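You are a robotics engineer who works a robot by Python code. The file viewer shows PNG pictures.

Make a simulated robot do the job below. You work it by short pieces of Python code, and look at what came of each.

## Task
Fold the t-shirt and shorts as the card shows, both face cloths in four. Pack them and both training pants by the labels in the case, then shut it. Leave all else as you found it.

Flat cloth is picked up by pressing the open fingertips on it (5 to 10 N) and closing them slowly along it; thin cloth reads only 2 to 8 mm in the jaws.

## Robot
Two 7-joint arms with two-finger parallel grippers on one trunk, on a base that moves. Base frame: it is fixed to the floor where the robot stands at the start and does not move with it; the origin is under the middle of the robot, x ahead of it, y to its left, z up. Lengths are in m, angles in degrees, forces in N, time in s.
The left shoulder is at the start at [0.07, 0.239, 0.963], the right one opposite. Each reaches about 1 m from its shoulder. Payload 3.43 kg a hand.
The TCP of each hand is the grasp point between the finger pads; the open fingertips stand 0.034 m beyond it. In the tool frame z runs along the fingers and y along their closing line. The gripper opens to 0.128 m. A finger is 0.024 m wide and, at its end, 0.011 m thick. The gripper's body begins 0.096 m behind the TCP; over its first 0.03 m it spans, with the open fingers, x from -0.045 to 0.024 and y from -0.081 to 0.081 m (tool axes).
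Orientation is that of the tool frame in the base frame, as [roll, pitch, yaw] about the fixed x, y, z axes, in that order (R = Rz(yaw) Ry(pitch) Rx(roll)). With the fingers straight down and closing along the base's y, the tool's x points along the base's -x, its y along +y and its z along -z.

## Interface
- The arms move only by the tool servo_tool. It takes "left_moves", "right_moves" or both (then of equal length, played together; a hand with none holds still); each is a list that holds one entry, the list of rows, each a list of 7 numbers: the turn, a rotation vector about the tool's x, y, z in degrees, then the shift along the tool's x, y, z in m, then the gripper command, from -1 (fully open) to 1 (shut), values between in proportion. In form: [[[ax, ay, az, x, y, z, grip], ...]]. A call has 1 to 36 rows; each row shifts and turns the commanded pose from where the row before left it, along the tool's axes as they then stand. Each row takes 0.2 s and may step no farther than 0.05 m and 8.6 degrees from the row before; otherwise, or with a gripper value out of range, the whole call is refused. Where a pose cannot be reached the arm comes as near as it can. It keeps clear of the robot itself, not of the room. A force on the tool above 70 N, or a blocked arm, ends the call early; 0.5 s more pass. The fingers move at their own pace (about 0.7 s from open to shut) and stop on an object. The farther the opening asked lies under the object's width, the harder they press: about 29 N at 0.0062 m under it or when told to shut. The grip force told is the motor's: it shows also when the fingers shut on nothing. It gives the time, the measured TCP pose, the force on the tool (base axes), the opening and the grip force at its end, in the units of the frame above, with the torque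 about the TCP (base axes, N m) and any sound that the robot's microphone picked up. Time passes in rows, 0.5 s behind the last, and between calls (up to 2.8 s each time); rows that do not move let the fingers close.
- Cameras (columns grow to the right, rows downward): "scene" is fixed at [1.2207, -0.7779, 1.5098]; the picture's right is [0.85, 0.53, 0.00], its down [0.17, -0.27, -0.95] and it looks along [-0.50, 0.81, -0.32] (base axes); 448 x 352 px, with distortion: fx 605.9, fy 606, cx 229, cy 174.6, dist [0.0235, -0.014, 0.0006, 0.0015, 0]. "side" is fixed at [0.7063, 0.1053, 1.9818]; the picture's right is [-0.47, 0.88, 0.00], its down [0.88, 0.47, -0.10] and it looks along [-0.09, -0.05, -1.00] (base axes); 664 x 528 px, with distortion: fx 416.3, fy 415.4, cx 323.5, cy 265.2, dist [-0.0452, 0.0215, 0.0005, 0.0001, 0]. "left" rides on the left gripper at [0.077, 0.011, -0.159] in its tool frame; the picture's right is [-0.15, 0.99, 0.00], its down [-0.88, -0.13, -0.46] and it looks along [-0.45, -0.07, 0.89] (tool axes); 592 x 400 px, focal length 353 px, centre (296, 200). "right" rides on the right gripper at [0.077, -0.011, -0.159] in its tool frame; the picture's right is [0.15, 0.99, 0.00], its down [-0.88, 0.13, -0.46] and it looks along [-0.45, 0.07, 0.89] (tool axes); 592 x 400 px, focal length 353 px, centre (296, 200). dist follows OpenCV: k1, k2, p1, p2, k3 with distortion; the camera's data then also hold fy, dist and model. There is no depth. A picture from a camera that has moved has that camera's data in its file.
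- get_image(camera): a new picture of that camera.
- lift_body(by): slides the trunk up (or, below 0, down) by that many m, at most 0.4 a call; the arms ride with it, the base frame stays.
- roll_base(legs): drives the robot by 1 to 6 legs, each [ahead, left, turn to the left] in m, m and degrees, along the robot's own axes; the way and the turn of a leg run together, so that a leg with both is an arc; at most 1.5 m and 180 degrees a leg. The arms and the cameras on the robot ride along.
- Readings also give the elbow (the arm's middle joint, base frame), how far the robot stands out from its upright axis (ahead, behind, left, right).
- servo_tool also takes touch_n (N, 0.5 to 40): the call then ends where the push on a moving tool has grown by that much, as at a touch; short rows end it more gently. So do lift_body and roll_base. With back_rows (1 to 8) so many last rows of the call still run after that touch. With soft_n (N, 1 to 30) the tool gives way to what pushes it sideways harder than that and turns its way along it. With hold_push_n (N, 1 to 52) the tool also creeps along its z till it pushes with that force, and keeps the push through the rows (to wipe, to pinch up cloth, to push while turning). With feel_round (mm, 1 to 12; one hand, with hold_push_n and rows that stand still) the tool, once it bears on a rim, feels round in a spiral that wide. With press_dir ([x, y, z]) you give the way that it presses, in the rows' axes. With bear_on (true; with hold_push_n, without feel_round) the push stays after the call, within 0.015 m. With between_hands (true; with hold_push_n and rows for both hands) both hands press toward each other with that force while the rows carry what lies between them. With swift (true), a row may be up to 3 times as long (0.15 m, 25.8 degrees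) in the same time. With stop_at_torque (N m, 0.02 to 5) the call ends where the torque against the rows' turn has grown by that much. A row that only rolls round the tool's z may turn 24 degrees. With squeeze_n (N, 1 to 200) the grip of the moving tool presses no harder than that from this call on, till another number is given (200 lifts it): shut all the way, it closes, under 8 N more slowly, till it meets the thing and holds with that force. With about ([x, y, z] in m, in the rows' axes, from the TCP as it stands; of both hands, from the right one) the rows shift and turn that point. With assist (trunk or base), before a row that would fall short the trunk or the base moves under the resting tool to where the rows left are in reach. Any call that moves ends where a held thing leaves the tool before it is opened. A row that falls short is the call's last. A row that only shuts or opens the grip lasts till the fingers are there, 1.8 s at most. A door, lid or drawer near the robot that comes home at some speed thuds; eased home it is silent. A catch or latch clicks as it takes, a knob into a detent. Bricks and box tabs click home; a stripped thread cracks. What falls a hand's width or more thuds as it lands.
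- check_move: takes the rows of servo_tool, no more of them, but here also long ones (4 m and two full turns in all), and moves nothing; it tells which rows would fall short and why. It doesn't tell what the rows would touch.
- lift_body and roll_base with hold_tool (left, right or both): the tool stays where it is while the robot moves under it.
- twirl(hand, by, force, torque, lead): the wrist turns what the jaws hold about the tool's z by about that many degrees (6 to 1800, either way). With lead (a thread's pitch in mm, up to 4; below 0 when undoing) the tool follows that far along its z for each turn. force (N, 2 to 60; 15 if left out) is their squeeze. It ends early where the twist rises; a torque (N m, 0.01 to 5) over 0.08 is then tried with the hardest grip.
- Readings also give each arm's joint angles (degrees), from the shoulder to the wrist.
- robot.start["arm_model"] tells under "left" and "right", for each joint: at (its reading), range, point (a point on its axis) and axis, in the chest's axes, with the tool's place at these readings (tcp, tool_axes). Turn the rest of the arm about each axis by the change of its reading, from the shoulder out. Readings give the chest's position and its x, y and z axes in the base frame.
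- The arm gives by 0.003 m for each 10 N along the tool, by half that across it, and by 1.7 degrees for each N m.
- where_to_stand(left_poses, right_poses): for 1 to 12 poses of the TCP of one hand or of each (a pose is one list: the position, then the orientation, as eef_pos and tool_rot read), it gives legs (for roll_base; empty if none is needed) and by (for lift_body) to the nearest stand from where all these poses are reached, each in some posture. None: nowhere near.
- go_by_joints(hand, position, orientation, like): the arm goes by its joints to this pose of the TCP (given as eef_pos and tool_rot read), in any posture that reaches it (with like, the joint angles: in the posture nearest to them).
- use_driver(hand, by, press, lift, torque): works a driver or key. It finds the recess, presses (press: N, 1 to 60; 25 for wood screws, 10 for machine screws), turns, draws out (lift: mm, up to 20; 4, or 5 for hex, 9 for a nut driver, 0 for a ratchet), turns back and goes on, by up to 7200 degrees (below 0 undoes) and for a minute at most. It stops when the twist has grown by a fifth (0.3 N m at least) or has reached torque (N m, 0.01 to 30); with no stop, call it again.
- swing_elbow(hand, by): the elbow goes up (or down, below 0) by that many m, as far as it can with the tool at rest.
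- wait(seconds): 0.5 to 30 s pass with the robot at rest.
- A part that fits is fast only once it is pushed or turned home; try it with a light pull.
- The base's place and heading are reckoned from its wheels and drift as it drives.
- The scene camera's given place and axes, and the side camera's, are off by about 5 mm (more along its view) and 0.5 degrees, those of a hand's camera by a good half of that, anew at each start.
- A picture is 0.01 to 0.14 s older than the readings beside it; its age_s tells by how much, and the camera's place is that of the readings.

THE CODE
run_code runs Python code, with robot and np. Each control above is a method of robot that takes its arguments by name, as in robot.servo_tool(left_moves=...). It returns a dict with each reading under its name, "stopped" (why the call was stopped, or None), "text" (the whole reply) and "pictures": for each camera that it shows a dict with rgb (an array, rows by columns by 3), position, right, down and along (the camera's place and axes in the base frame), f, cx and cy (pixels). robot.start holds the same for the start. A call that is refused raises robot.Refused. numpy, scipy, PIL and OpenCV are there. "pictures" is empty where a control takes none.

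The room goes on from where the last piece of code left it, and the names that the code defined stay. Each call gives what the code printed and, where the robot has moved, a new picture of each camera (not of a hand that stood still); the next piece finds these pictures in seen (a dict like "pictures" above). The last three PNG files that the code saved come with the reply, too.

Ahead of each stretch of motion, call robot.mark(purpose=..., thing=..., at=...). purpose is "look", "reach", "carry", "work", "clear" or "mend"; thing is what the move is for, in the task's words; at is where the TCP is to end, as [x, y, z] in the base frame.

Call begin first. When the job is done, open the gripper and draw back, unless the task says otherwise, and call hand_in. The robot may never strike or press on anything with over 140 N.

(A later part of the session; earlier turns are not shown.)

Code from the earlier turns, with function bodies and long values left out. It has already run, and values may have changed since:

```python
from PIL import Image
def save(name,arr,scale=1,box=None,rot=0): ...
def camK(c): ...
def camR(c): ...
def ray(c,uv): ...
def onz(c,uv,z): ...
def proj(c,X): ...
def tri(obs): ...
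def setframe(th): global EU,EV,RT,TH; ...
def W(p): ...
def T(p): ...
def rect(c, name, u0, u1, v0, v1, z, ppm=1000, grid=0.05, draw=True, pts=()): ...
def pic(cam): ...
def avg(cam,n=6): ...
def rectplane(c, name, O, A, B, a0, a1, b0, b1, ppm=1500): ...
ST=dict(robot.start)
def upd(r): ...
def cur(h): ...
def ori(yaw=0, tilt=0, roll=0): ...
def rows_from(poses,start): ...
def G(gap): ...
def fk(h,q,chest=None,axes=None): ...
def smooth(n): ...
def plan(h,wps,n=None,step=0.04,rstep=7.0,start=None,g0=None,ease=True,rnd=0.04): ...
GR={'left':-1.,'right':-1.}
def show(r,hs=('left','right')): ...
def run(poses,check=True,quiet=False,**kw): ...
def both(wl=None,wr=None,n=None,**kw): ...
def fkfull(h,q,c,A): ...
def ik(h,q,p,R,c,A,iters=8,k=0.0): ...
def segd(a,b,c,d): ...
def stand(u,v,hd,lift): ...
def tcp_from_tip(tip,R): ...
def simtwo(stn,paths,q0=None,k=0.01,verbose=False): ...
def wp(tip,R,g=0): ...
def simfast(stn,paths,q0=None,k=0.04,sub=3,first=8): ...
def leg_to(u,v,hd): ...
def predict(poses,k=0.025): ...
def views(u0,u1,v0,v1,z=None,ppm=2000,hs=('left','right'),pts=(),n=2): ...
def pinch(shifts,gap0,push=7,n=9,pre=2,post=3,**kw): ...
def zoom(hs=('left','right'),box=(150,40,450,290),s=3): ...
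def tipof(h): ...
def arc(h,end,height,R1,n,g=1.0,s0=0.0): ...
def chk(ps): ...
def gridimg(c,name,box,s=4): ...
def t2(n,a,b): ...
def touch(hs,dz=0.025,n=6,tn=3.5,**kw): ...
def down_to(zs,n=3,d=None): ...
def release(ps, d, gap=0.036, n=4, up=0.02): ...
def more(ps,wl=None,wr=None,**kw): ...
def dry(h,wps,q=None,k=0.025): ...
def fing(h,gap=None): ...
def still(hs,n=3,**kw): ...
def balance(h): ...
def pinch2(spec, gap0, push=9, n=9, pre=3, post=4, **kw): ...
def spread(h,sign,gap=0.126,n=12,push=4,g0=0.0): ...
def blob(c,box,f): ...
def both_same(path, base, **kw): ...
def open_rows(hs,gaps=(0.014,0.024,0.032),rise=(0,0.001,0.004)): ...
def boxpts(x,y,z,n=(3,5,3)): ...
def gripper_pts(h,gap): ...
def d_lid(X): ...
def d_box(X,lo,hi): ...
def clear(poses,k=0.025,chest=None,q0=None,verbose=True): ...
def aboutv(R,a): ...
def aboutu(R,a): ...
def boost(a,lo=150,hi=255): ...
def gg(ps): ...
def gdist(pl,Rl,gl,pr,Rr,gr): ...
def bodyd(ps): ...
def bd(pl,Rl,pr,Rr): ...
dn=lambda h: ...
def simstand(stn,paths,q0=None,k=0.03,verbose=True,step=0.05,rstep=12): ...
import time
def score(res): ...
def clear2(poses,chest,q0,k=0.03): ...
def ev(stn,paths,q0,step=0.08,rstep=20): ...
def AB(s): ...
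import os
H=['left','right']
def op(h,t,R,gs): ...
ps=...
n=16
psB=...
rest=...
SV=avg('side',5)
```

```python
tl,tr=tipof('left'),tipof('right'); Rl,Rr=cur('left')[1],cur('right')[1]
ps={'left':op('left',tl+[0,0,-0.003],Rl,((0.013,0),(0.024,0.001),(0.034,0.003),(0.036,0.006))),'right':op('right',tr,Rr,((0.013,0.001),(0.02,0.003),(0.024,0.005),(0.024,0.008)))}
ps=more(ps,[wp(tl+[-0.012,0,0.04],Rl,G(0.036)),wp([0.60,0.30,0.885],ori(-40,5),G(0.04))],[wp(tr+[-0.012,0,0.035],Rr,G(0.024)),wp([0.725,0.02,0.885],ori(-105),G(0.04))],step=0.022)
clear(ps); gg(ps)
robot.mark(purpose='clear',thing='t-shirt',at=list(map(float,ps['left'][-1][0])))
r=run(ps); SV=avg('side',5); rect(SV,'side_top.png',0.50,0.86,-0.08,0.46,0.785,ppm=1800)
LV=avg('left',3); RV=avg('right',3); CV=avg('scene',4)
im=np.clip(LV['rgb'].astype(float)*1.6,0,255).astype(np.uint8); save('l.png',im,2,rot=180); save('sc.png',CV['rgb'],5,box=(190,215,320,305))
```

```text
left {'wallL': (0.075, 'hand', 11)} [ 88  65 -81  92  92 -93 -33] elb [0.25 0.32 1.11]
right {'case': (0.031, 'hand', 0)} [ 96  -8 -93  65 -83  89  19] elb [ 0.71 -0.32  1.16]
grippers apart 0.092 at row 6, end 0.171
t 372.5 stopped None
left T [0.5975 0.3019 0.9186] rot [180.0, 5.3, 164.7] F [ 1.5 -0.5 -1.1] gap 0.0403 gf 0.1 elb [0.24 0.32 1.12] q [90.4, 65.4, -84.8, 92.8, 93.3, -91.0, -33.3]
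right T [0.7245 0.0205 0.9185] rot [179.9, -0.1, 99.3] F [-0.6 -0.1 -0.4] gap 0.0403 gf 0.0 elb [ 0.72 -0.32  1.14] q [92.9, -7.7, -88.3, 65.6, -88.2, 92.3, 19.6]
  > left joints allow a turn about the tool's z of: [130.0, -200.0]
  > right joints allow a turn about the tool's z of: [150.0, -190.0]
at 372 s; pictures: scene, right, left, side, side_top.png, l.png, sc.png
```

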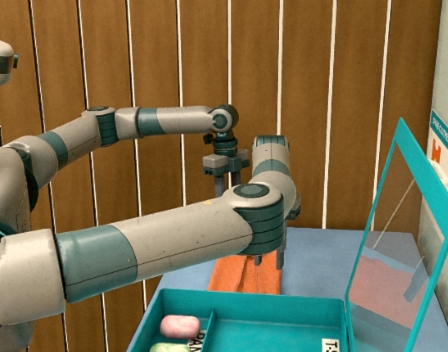

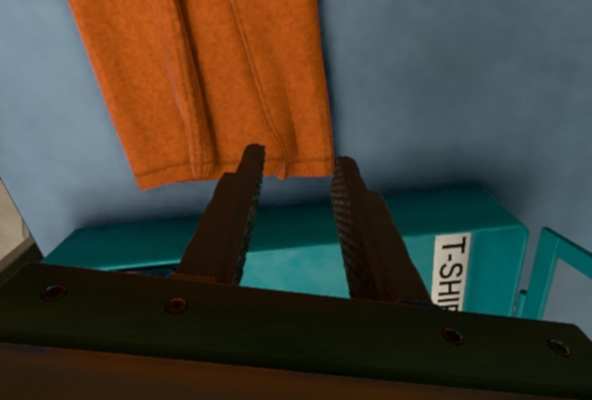

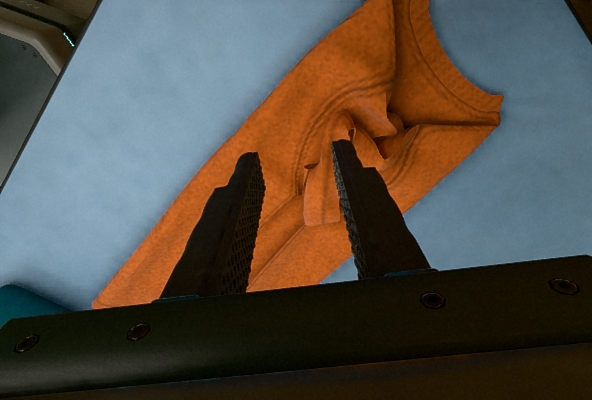

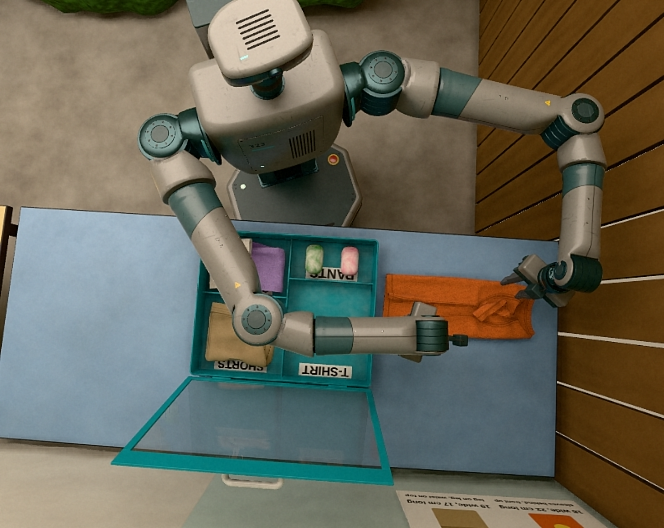

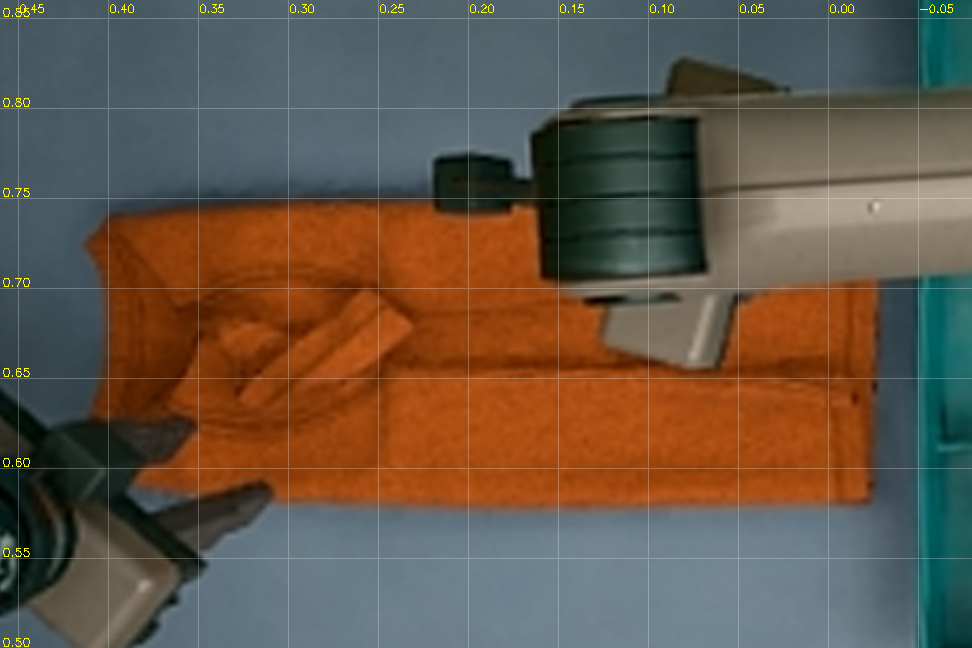

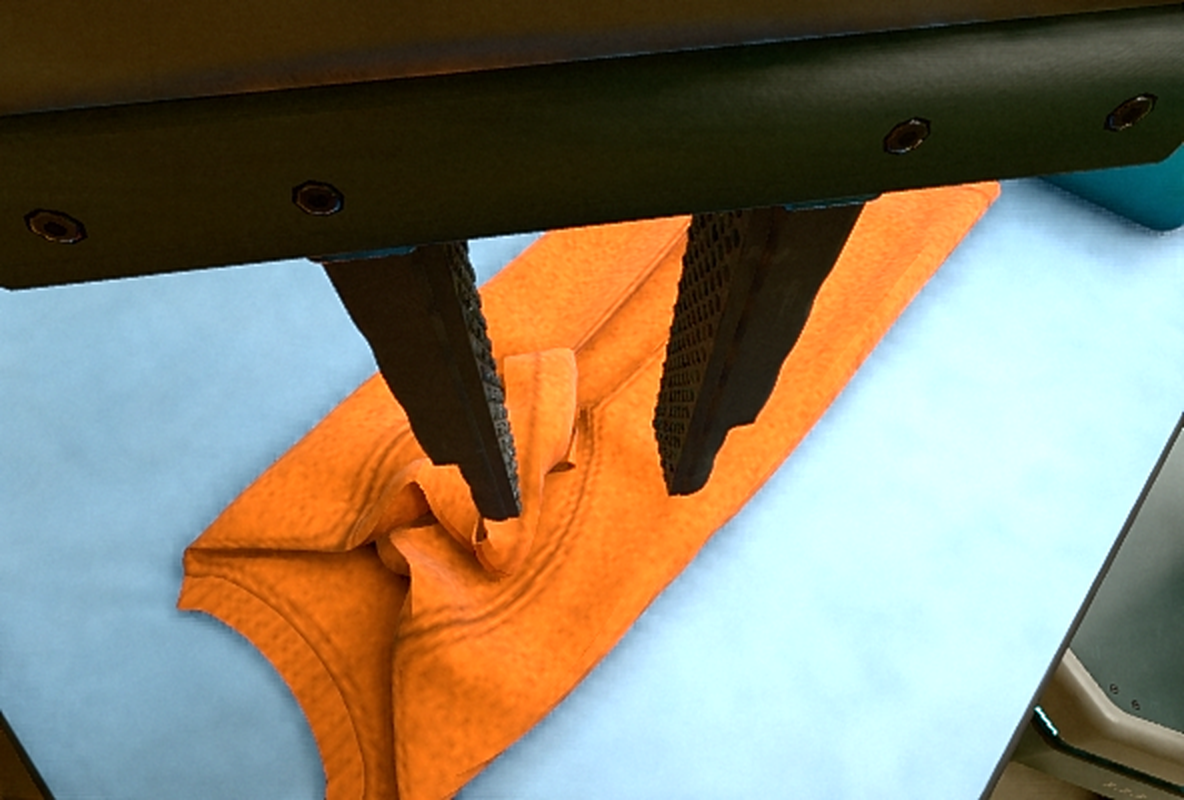

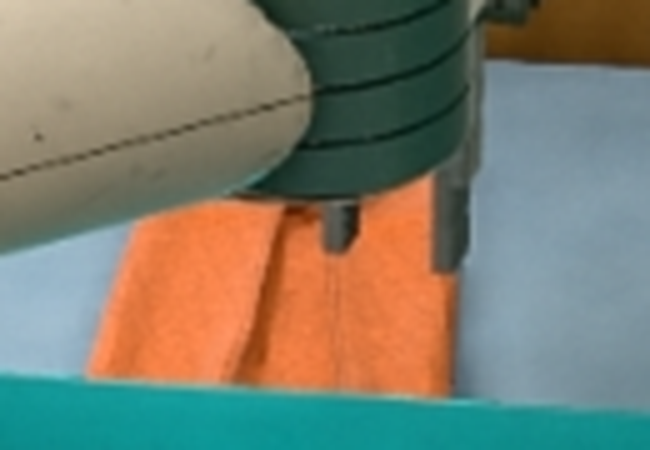

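```python
def bright(c,k): 
    d=dict(c); d['rgb']=np.clip(c['rgb'].astype(float)*k,0,255).astype(np.uint8); return d
ims=[]
for z in(0.785,0.80,0.815):
    rect(bright(LV,1.5),'a.png',0.56,0.77,0.19,0.45,z,ppm=1900,grid=0.025); rect(bright(SV,1.5),'b.png',0.56,0.77,0.19,0.45,z,ppm=1900,grid=0.025)
    ims.append(np.vstack([np.array(Image.open('a.png')),np.array(Image.open('b.png'))]))
Image.fromarray(np.hstack(ims)).save('cmp.png'); os.remove('a.png'); os.remove('b.png')
rect(LV,'w.png',0.45,0.85,0.35,0.55,0.781,ppm=2000,grid=0.025)
```

```text
at 372 s; pictures: cmp.png, w.png
```

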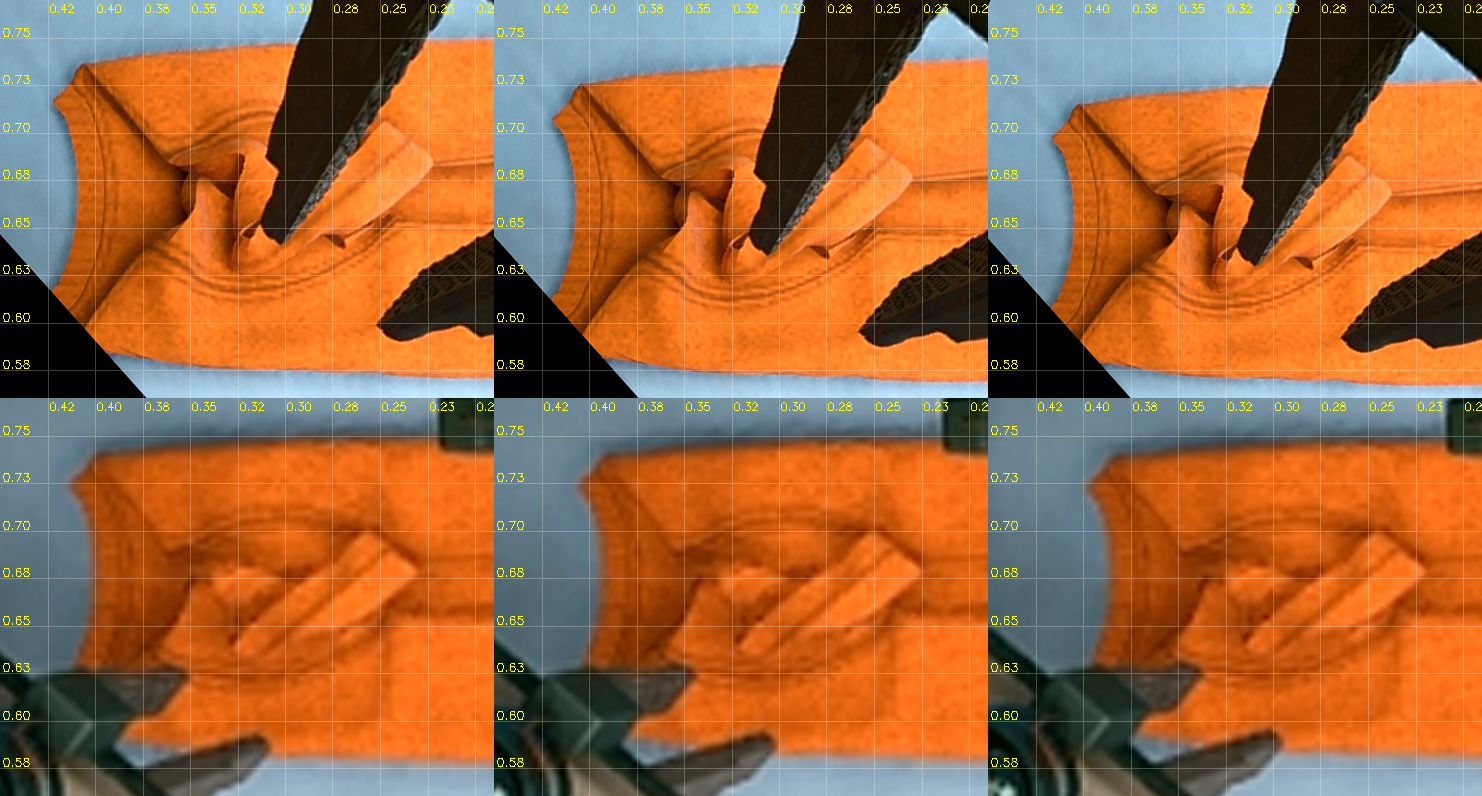

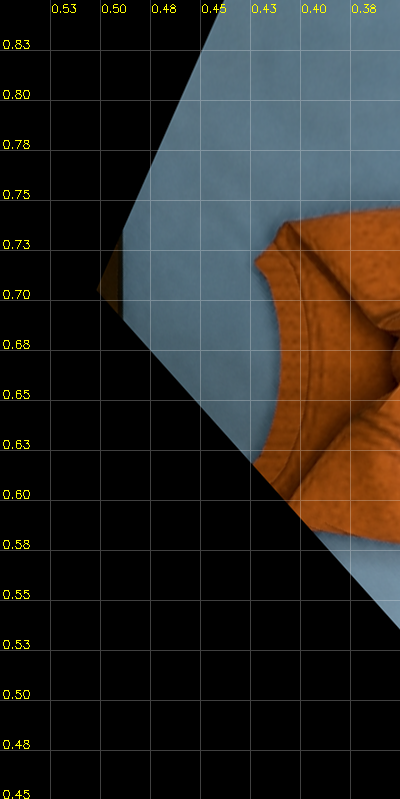

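```python
WALLV=0.49
def Cpaths(tl=15,tr=0):
    RL=ori(0,tl); RR=ori(-180,tr); uL,uR=0.607,0.722
    seq=[(0.387,0.783,0),(0.28,0.87,5),(0.17,0.87,12),(0.043,0.80,20),(0.0,0.80,0),(0.18,0.84,0),(0.18,0.79,0)]
    return {'left':[wp([uL,v,z],aboutu(RL,a),1) for v,z,a in seq],'right':[wp([uR,v,z],aboutu(RR,a),1) for v,z,a in seq]}
CP=Cpaths(); q0={h:np.array(ST[h+'_joint angles']) for h in H}
def armd(stn,paths,q0):
    return simfast(stn,paths,q0)[:3]
out=[];t=time.time()
for hd in(35,45,55,65):
  for lift in(0.15,):
    for uR in(0.36,0.40,0.44,0.48):
      for vR in(-0.36,-0.32,-0.28,-0.24):
        a=np.radians(hd); u0=uR-0.07*np.cos(a)-0.239*np.sin(a); v0=vR-0.07*np.sin(a)+0.239*np.cos(a)
        stn=(round(float(u0),3),round(float(v0),3),hd,lift)
        r1,q=ev(stn,CP,q0); out.append((stn,r1))
out.sort(key=lambda o:-(o[1][0]-5*o[1][1]))
for o in out[:10]: print(o,np.round(armd(o[0],CP,q0),3))
```

```text
((0.124, -0.2, 55, 0.15), (0.051, 0.0, 0.94, ('l', 'wallL', 'fore'))) [0.    0.124 0.953]
((0.164, -0.2, 55, 0.15), (0.044, 0.0, 0.91, ('r', 'lid', 'elbow'))) [0.    0.124 0.919]
((0.154, -0.242, 65, 0.15), (0.043, 0.0, 0.98, ('r', 'lid', 'elbow'))) [0.    0.124 0.985]
((0.124, -0.16, 55, 0.15), (0.035, 0.0, 1.0, ('l', 'wallL', 'elbow'))) [0.007 0.124 1.   ]
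((0.164, -0.16, 55, 0.15), (0.013, 0.0, 0.96, ('l', 'wallL', 'elbow'))) [0.    0.124 0.975]
((0.204, -0.2, 55, 0.15), (0.004, 0.0, 0.88, ('r', 'lid', 'elbow'))) [0.    0.124 0.889]
((0.194, -0.242, 65, 0.15), (0.003, 0.0, 0.94, ('r', 'lid', 'elbow'))) [0.    0.124 0.944]
((0.194, -0.202, 65, 0.15), (0.003, 0.0, 0.99, ('r', 'lid', 'elbow'))) [0.    0.124 0.996]
((0.204, -0.24, 55, 0.15), (0.002, 0.0, 0.82, ('r', 'lid', 'elbow'))) [0.    0.124 0.831]
((0.194, -0.282, 65, 0.15), (0.002, 0.0, 0.89, ('r', 'lid', 'elbow'))) [0.    0.124 0.896]
at 372 s; pictures: none, as the robot has not moved
```

```python
out=[]
for hd in(48,52,56):
  for lift in(0.15,0.25):
    for u0 in(0.12,0.145,0.17):
      for v0 in(-0.23,-0.21,-0.19,-0.17):
        stn=(u0,v0,hd,lift); r1,q=ev(stn,CP,q0); out.append((stn,r1))
out.sort(key=lambda o:-(min(o[1][0],0.05)-5*o[1][1]-0.1*o[1][2]))
for o in out[:8]: print(o)
S2=out[0][0]
def ride(stn,hold=True,n=10):
    x,y,th=ST['robot x, y, heading']; a=T(np.r_[x,y,0]); l0=ST['chest position'][2]-0.964; q=dict((h,np.array(ST[h+'_joint angles'])) for h in H); worst={}
    for f in np.linspace(0,1,n+1)[1:]:
        s_=(a[0]+(stn[0]-a[0])*f,a[1]+(stn[1]-a[1])*f,th-24.5+(stn[2]-th+24.5)*f,l0+(stn[3]-l0)*f)
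        r_,q=clear2({h:[(*cur(h),0)] for h in H},stand(*s_),q); print(np.round(s_,2),r_,[np.round(q[h]).astype(int) for h in H])
    return q
qS=ride(S2,n=5)
```

```text
((0.17, -0.21, 56, 0.25), (0.05, 0.0, 0.89, ('r', 'lid', 'elbow')))
((0.145, -0.21, 56, 0.15), (0.051, 0.0, 0.92, ('l', 'wallL', 'fore')))
((0.17, -0.19, 56, 0.25), (0.05, 0.0, 0.92, ('r', 'lid', 'elbow')))
((0.145, -0.19, 56, 0.25), (0.051, 0.0, 0.94, ('l', 'wallL', 'fore')))
((0.145, -0.19, 56, 0.15), (0.051, 0.0, 0.95, ('l', 'wallL', 'fore')))
((0.17, -0.21, 52, 0.15), (0.041, 0.0, 0.86, ('r', 'lid', 'elbow')))
((0.12, -0.19, 56, 0.15), (0.051, 0.0, 0.97, ('l', 'wallL', 'fore')))
((0.12, -0.19, 56, 0.25), (0.051, 0.0, 0.97, ('l', 'wallL', 'fore')))
[ 0.2  -0.33 27.92  0.17] (0.089, 0.0, 0.79, ('l', 'wallL', 'elbow')) [array([ 89,  53, -85,  90,  92, -89, -31]), array([ 92,   6, -90,  79, -88,  90,  26])]
[ 0.19 -0.3  34.94  0.19] (0.078, 0.0, 0.77, ('l', 'wallL', 'elbow')) [array([ 87,  41, -86,  87,  91, -87, -29]), array([ 91,  20, -92,  92, -89,  89,  32])]
[ 0.18 -0.27 41.96  0.21] (0.071, 0.0, 0.75, ('r', 'lid', 'elbow')) [array([ 86,  29, -87,  83,  89, -86, -29]), array([ 90,  34, -93, 103, -91,  87,  36])]
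[ 0.18 -0.24 48.98  0.23] (0.057, 0.0, 0.74, ('r', 'lid', 'elbow')) [array([ 85,  17, -88,  77,  88, -85, -29]), array([ 89,  47, -95, 112, -93,  85,  39])]
[ 0.17 -0.21 56.    0.25] (0.054, 0.0, 0.73, ('r', 'lid', 'elbow')) [array([ 83,   5, -89,  70,  86, -84, -31]), array([ 87,  61, -96, 120, -96,  83,  40])]
at 372 s; pictures: none, as the robot has not moved
```

```python
robot.mark(purpose='reach',thing='t-shirt',at=list(map(float,W([0.722,0.387,0.817]))))
r=upd(robot.roll_base(legs=[leg_to(0.152,-0.20,55)],hold_tool='both')); show(r); print(T(np.r_[ST['robot x, y, heading'][:2],0]),ST['robot x, y, heading'][2]-24.5)
q0={h:np.array(ST[h+'_joint angles']) for h in H}; a=T(np.r_[ST['robot x, y, heading'][:2],0])
for lf in(0.15,0.2,0.25): print(lf,ev((a[0],a[1],ST['robot x, y, heading'][2]-24.5,lf),CP,q0)[0])
```

```text
t 377.9 stopped None
left T [0.5944 0.3088 0.9189] rot [-179.7, 5.1, 165.1] F [0.  0.5 0.1] gap 0.0403 gf 0.0 elb [0.24 0.35 1.13] q [91.9, 3.6, -86.6, 68.9, 93.1, -89.6, -29.5]
right T [0.7222 0.0272 0.9186] rot [-180.0, 0.0, 99.9] F [-0.3  0.1 -0.4] gap 0.0403 gf 0.0 elb [ 0.81 -0.3   1.13] q [93.3, 62.8, -87.5, 119.1, -86.2, 94.1, 36.5]
[ 0.1487 -0.1953  0.    ] 55.400000000000006
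0.15 (0.051, 0.0, 0.93, ('l', 'wallL', 'fore'))
0.2 (0.051, 0.0, 0.93, ('l', 'wallL', 'fore'))
0.25 (0.051, 0.0, 0.92, ('l', 'wallL', 'fore'))
at 378 s; pictures: scene, right, left, side
```

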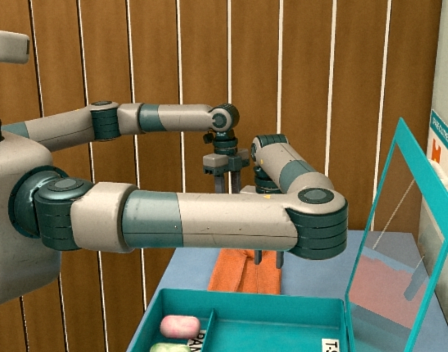

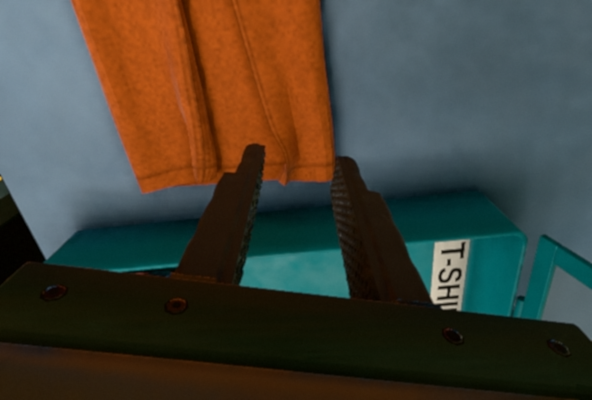

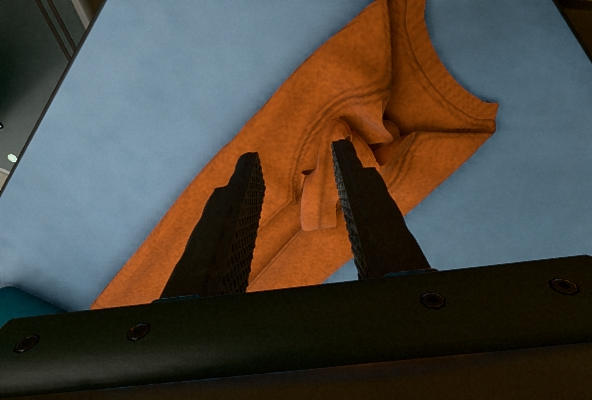

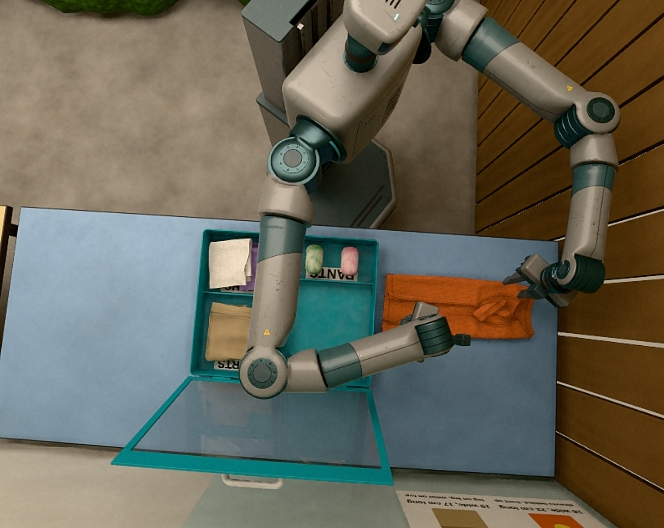

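```python
LV=avg('left',3); RV=avg('right',3)
rect(bright(LV,1.3),'left_top.png',0.52,0.80,0.18,0.53,0.782,ppm=2400,grid=0.025); rect(bright(RV,1.3),'right_top.png',0.52,0.92,-0.12,0.16,0.782,ppm=2000,grid=0.025)
```

```text
at 378 s; pictures: left_top.png, right_top.png
```

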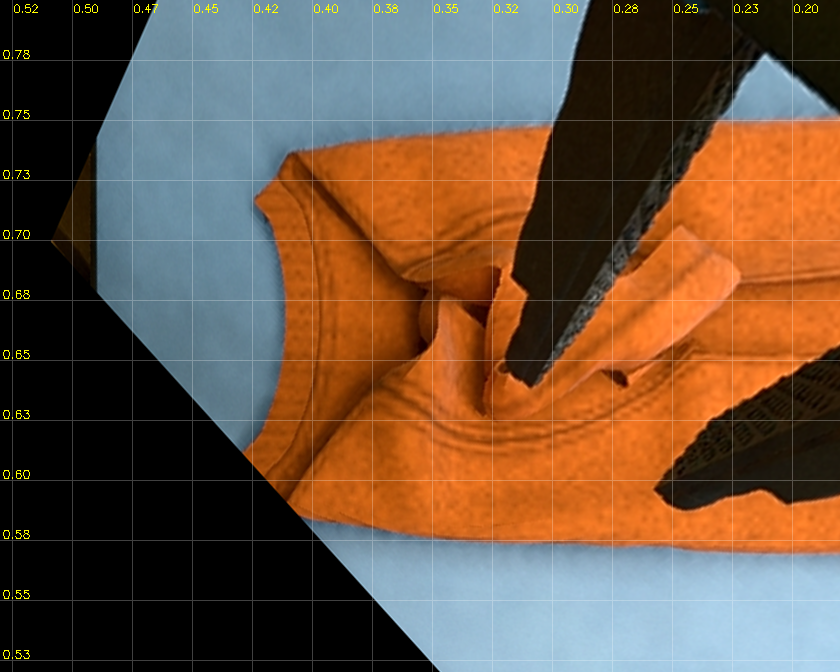

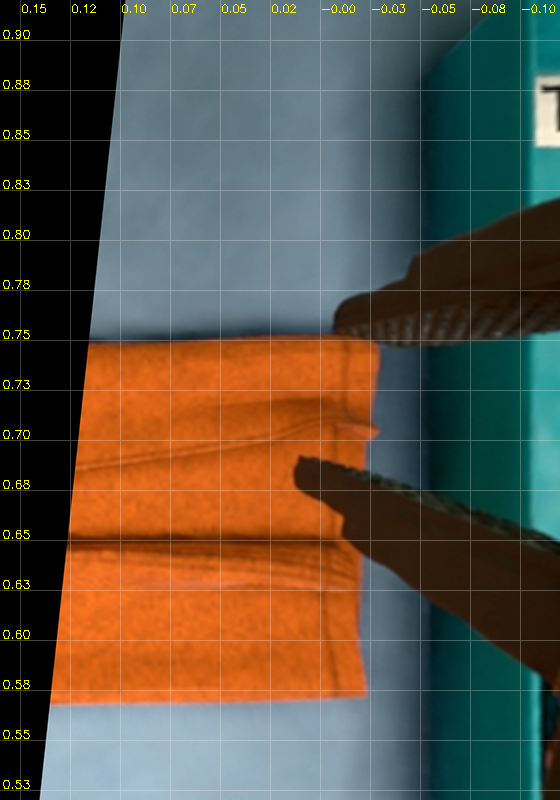

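```python
RL=aboutu(ori(0,15),-1.5); RR=aboutu(ori(-180,0),-1.5)
ps=both([wp([0.595,0.35,0.86],ori(-8,14),G(0.034)),wp([0.604,0.384,0.825],RL,G(0.034))],[wp([0.735,0.22,0.875],ori(-160),G(0.034)),wp([0.728,0.36,0.85],ori(-180),G(0.034)),wp([0.722,0.384,0.825],RR,G(0.034))],step=0.03)
ps['left']=plan('left',[wp([0.595,0.35,0.86],ori(-8,14),G(0.034)),wp([0.604,0.384,0.825],RL,G(0.034))],n=10); ps['left']+=[ps['left'][-1]]*(len(ps['right'])-10)
clear(ps); gg(ps); predict(ps)
robot.mark(purpose='reach',thing='t-shirt',at=list(map(float,ps['right'][-1][0])))
r=run(ps); LV=avg('left',2); RV=avg('right',2)
rect(bright(LV,1.3),'left_top.png',0.54,0.78,0.30,0.52,0.783,ppm=3000,grid=0.025,pts=fing('left')); rect(bright(RV,1.3),'right_top.png',0.60,0.84,0.30,0.52,0.783,ppm=3000,grid=0.025,pts=fing('right'))
```

```text
left {'wallL': (0.021, 'hand', 15)} [ 84  10 -83  69  83 -78   3] elb [0.2  0.37 1.07]
right {'lid': (0.058, 'elbow', 0), 'wallL': (0.021, 'hand', 15), 'case': (0.084, 'hand', 0)} [ 90   9 -95  38 -86  88  85] elb [0.66 0.06 1.11]
grippers apart 0.064 at row 15, end 0.064
left n 16 elbow min [0.19 0.35 1.07] max [0.24 0.38 1.13] wrist max [0.57 0.39 1.15] err 0.000 lim 0.77 q [ 84.  10. -83.  69.  83. -78.   3.]
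right n 16 elbow min [ 0.66 -0.28  1.11] max [0.82 0.06 1.14] wrist max [0.73 0.39 1.15] err 0.000 lim 0.82 q [ 90.   9. -95.  38. -86.  88.  85.]
arms apart 0.13
t 382.5 stopped None
left T [0.5936 0.3857 0.8574] rot [-178.5, 15.1, -155.2] F [ 0.5 -0.2 -0.4] gap 0.0344 gf 0.0 elb [0.19 0.38 1.08] q [85.3, 11.0, -86.1, 69.9, 85.1, -75.9, 3.2]
right T [0.7203 0.3863 0.859 ] rot [178.3, 0.0, 24.8] F [-0.3 -0.3 -0.3] gap 0.034 gf 0.1 elb [0.66 0.06 1.11] q [89.0, 8.9, -91.4, 38.6, -89.6, 89.8, 84.8]
  > left joints allow a turn about the tool's z of: [170.0, -170.0]
  > right joints allow a turn about the tool's z of: [80.0, -250.0]
at 383 s; pictures: scene, right, left, side, left_top.png, right_top.png
```

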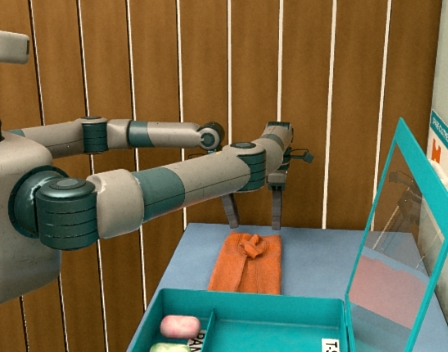

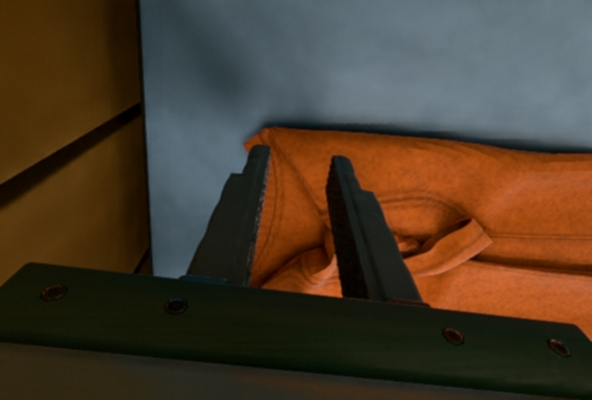

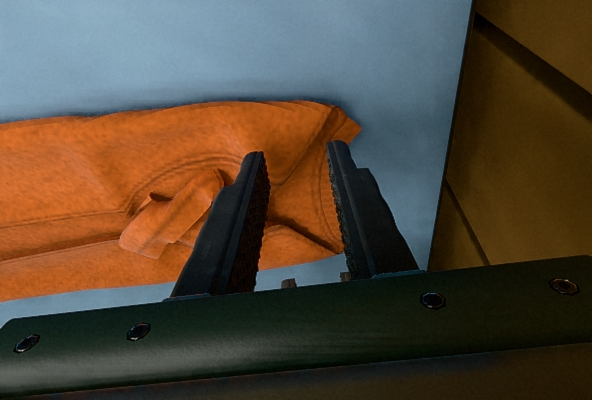

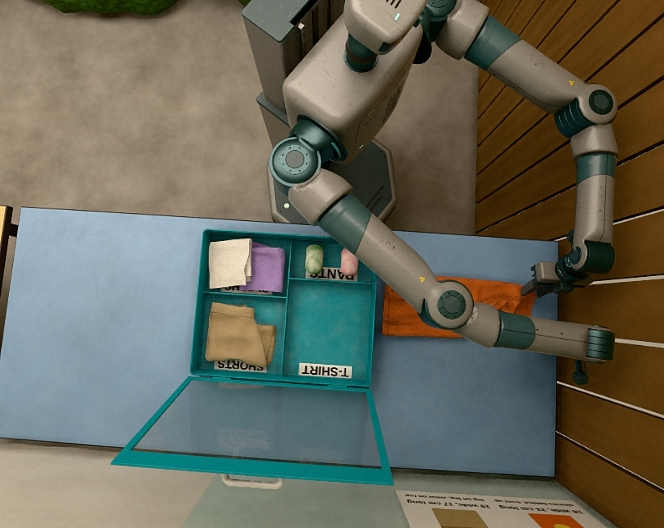

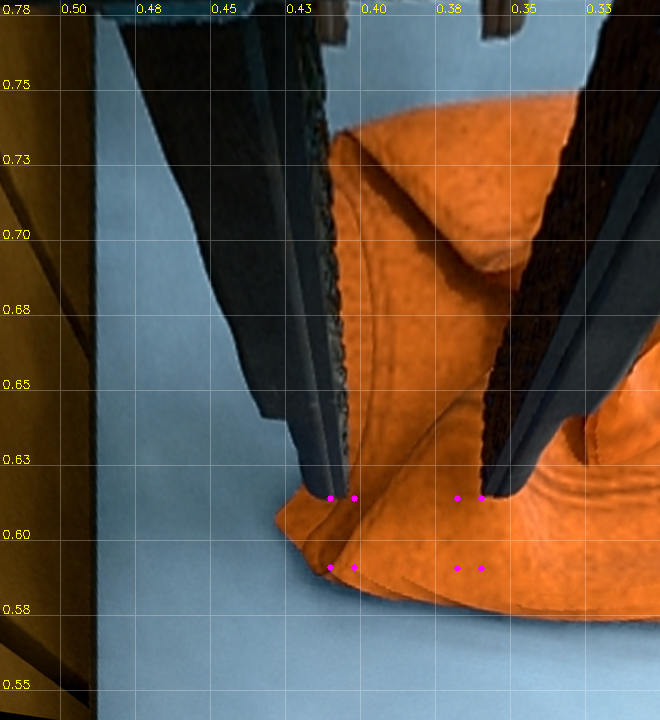

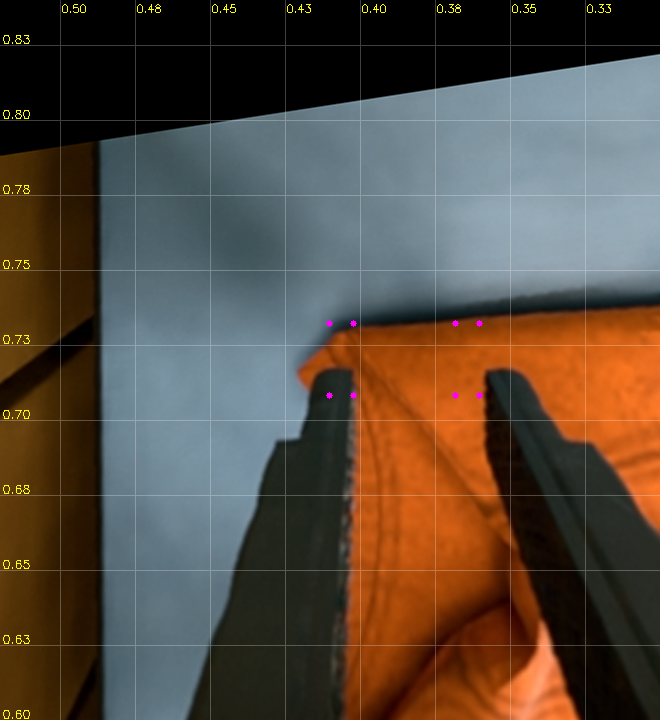

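```python
ps=both([wp([0.607,0.385,0.792],RL,G(0.034))],[wp([0.721,0.384,0.789],RR,G(0.034))],n=4)
r=run(ps,quiet=True)
r=still(H,4,hold_push_n=7); bl=balance('left'); br=balance('right'); print(bl,br); show(r)
zoom(box=(180,60,420,260),s=3)
```

```text
left F tool [-1.6 -0.6 -8.9] load centre y 0.0018 of +-0.0212, x 0.0396 tool y in table [ 0.001  1.    -0.024] z 0.8191
right F tool [ 0.5 -0.3 -6.9] load centre y 0.0133 of +-0.0210, x 0.0065 tool y in table [-0.005 -1.     0.023] z 0.8181
0.08406715606042879 0.631707860410047
t 385.4 stopped None
left T [0.6006 0.386  0.8191] rot [-178.6, 15.2, -155.2] F [-0.8 -0.4  9. ] gap 0.0344 gf 0.1 elb [0.2  0.37 1.06] q [82.2, 9.5, -86.7, 66.8, 83.0, -73.6, 1.6]
right T [0.7211 0.3841 0.8181] rot [178.7, 0.1, 24.2] F [0.5 0.4 6.9] gap 0.034 gf 0.1 elb [0.66 0.06 1.08] q [85.8, 8.9, -91.9, 38.1, -90.6, 86.4, 84.9]
  > left joints allow a turn about the tool's z of: [170.0, -170.0]
  > right joints allow a turn about the tool's z of: [80.0, -250.0]
at 385 s; pictures: scene, right, left, side, zoom.png
```

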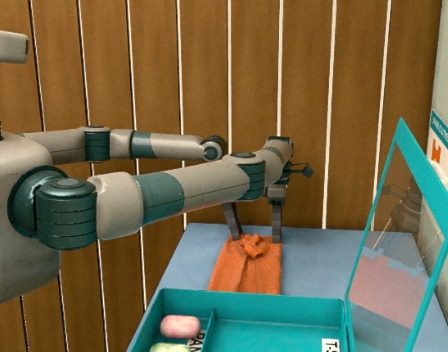

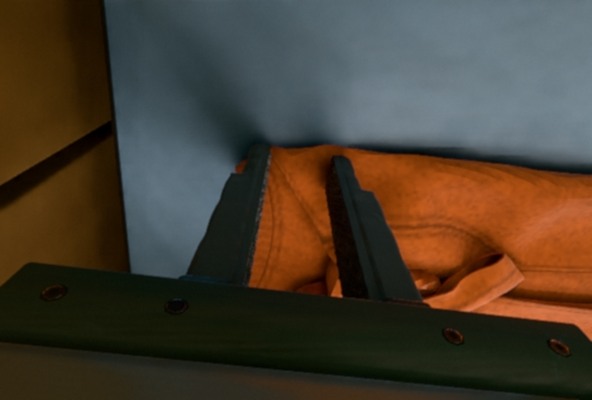

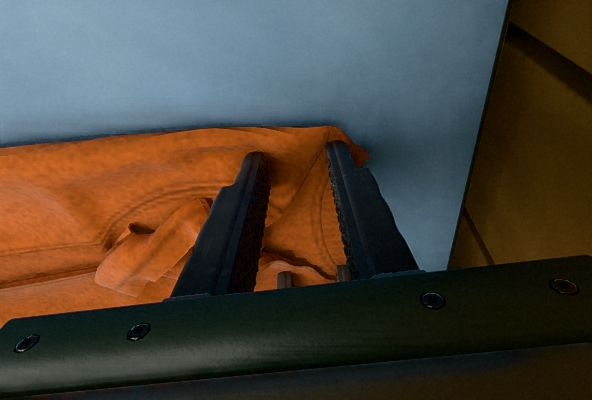

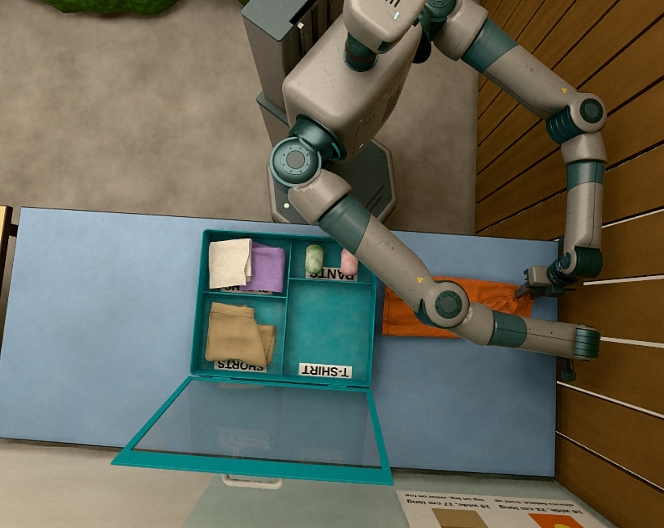

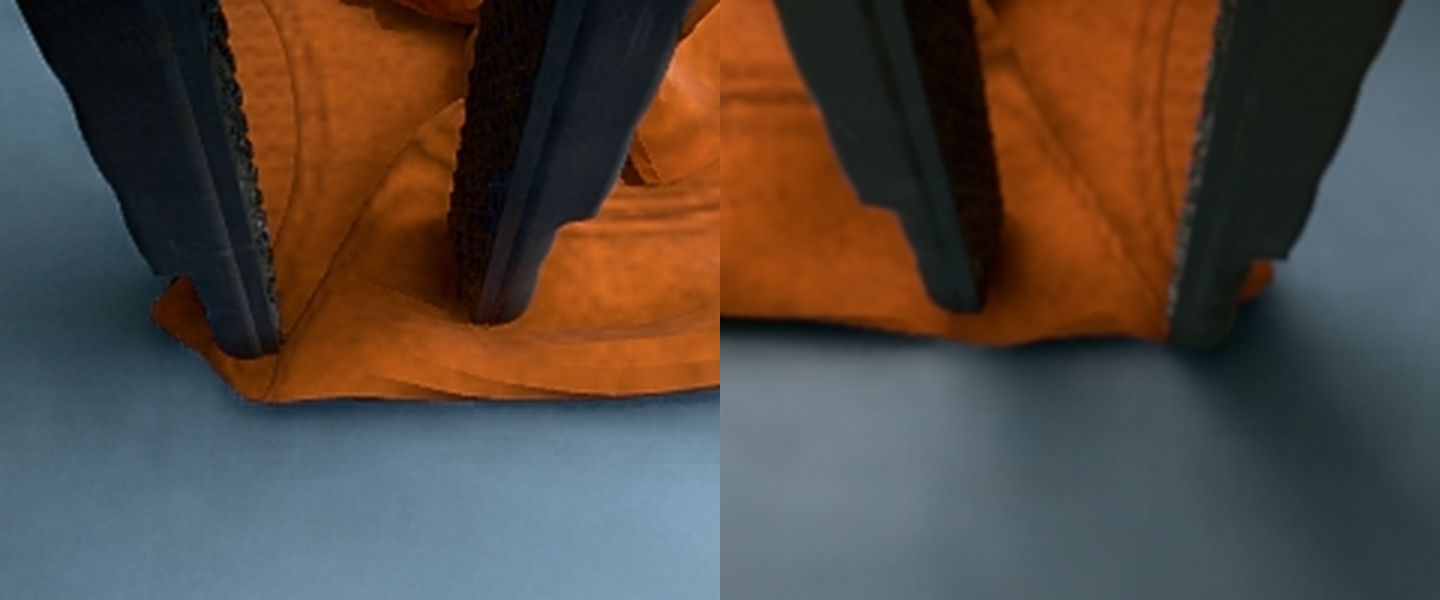

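```python
robot.mark(purpose='work',thing='t-shirt',at=list(map(float,cur('left')[0])))
r=pinch2({'left':([0,0,0],0.0,0.0),'right':([0,0,0],0.7,0.7)},0.034,push=9,pre=2,n=8)
zoom(box=(150,60,450,260),s=2.4)
```

```text
t 393.3 stopped None
left T [0.6014 0.3847 0.8192] rot [-178.5, 15.2, -155.3] F [ 1.1 -1.8 10. ] gap 0.0067 gf 13.1 elb [0.2  0.37 1.06] q [82.1, 9.4, -86.6, 66.8, 83.0, -73.6, 1.6]
right T [0.7209 0.3841 0.8181] rot [177.9, 0.0, 24.5] F [-0.6 -0.5  8.8] gap 0.0041 gf 10.5 elb [0.65 0.06 1.08] q [85.9, 7.9, -92.1, 36.0, -90.5, 87.2, 83.7]
  > left joints allow a turn about the tool's z of: [170.0, -170.0]
  > right joints allow a turn about the tool's z of: [90.0, -250.0]
at 393 s; pictures: scene, right, left, side, zoom.png
```

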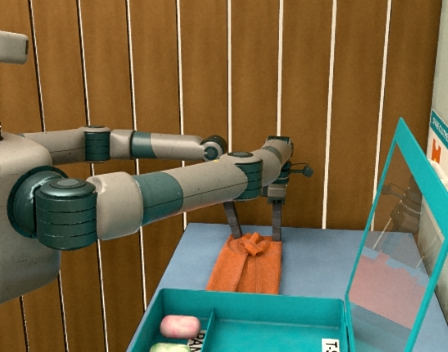

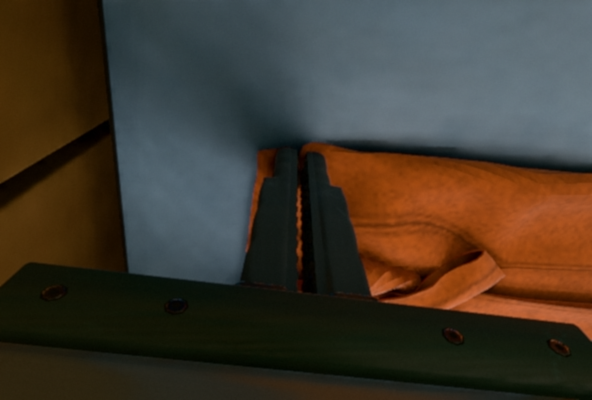

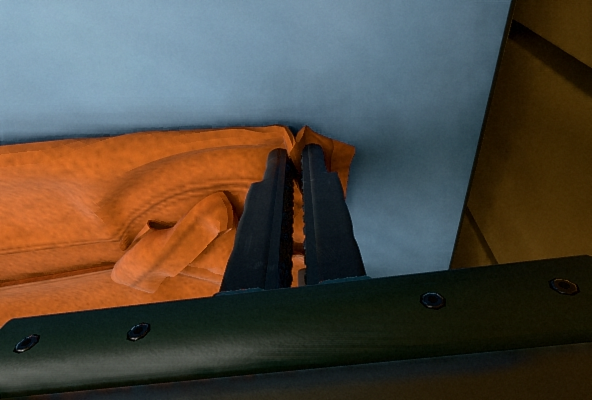

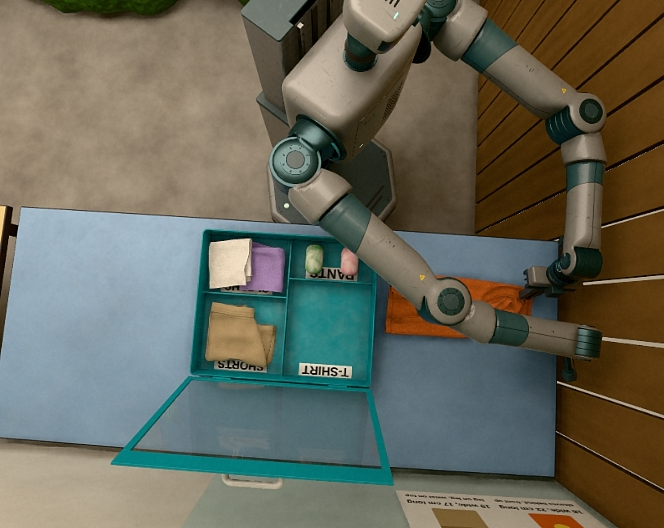

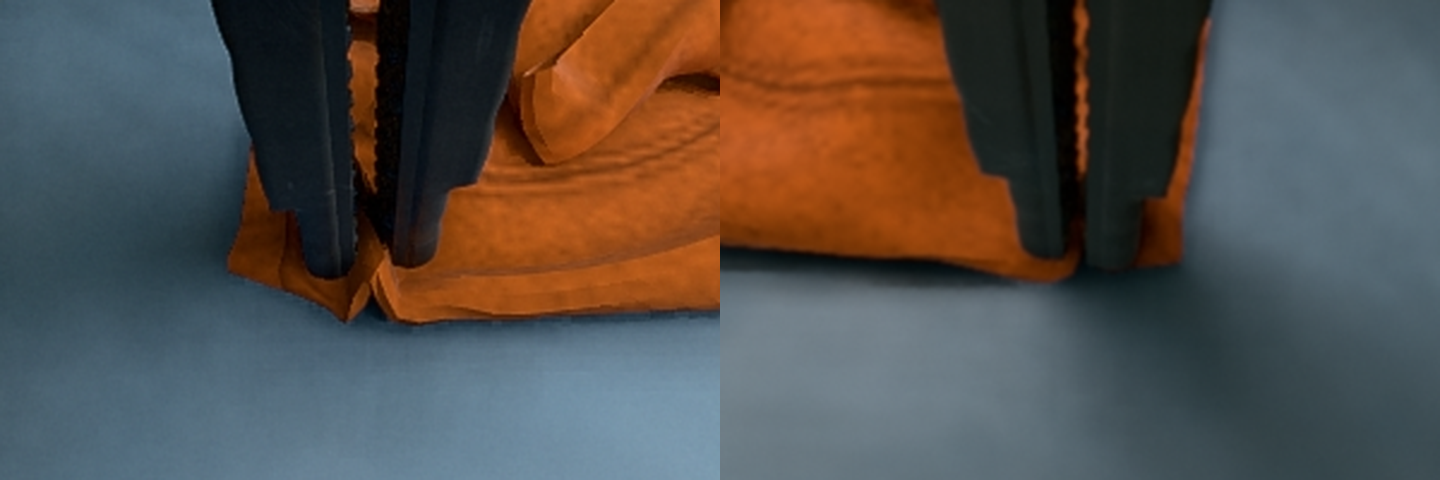

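```python
r=upd(robot.wait(0.5)); show(r)
SV=avg('side',5); rect(bright(SV,1.3),'side_top.png',0.50,0.86,-0.08,0.46,0.784,ppm=1800)
```

```text
Traceback (most recent call last):
  File "code135", line 1, in <module>
    r=upd(robot.wait(0.5)); show(r)
          ~~~~~~~~~~^^^^^
TypeError: Robot.__getattr__.<locals>.call() takes 0 positional arguments but 1 was given
at 393 s; pictures: none, as the robot has not moved
```

```python
r=upd(robot.wait(seconds=0.5)); show(r)
SV=avg('side',5); rect(bright(SV,1.3),'side_top.png',0.50,0.86,-0.08,0.46,0.784,ppm=1800)
```

```text
t 393.9 stopped None
left T [0.6014 0.3847 0.8192] rot [-178.5, 15.2, -155.3] F [ 1.1 -1.5  9.4] gap 0.0067 gf 12.9 elb [0.2  0.37 1.06] q [82.1, 9.4, -86.6, 66.8, 83.0, -73.6, 1.6]
right T [0.7208 0.3842 0.8181] rot [177.9, 0.0, 24.5] F [-0.6 -0.8  8.6] gap 0.0041 gf 10.8 elb [0.65 0.06 1.08] q [85.9, 7.9, -92.1, 36.1, -90.5, 87.2, 83.7]
at 394 s; pictures: scene, side, side_top.png
```

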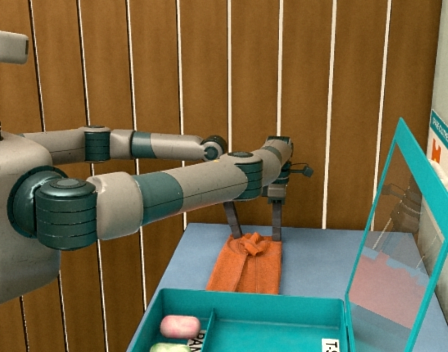

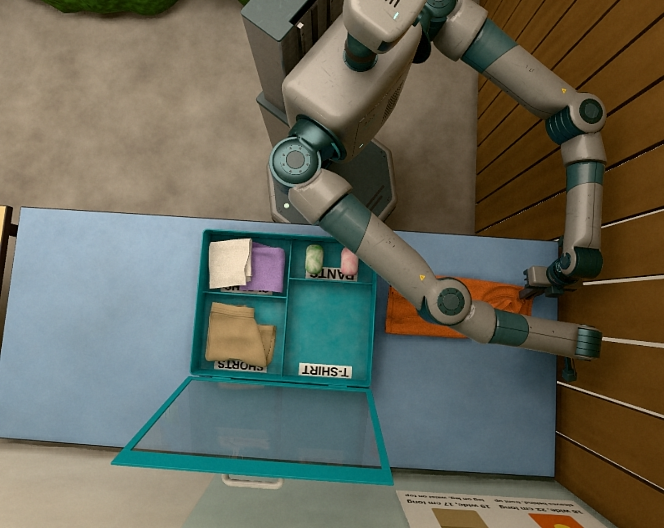

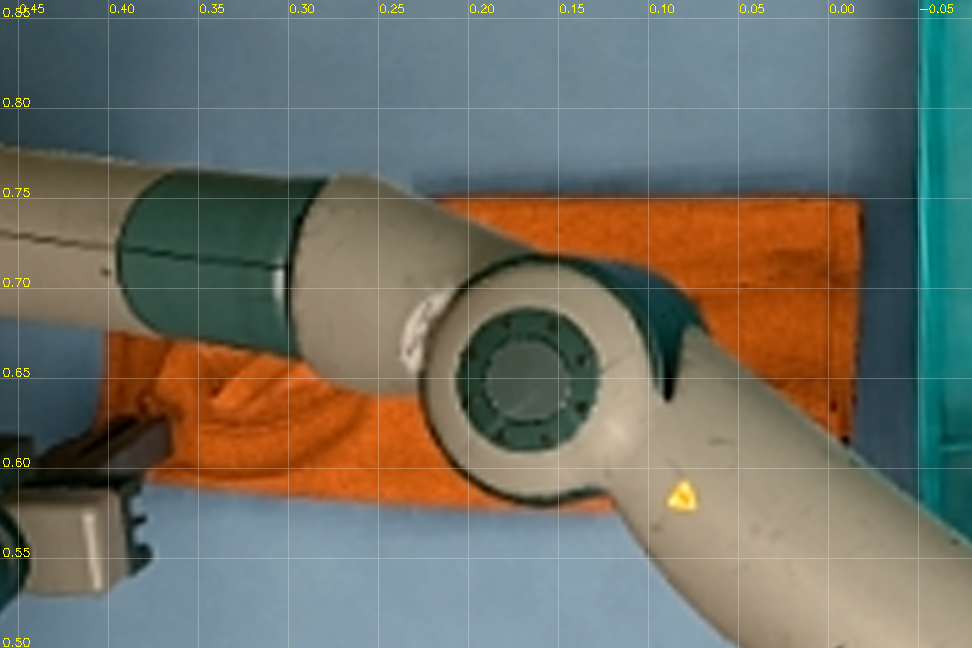

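```python
r=still(H,3,hold_push_n=8,squeeze_n=200); show(r)
zoom(box=(150,60,450,260),s=2.4)
```

```text
t 394.8 stopped None
left T [0.6014 0.3847 0.8192] rot [-178.5, 15.2, -155.3] F [ 1.1 -1.7  9.7] gap 0.0067 gf 12.8 elb [0.2  0.37 1.06] q [82.1, 9.4, -86.6, 66.8, 83.0, -73.6, 1.6]
right T [0.7208 0.3842 0.8181] rot [177.9, 0.0, 24.5] F [-0.6 -0.7  8.5] gap 0.0041 gf 10.9 elb [0.65 0.06 1.08] q [85.9, 7.9, -92.1, 36.1, -90.5, 87.2, 83.7]
  > left joints allow a turn about the tool's z of: [170.0, -170.0]
  > right joints allow a turn about the tool's z of: [90.0, -250.0]
at 395 s; pictures: scene, side, zoom.png
```

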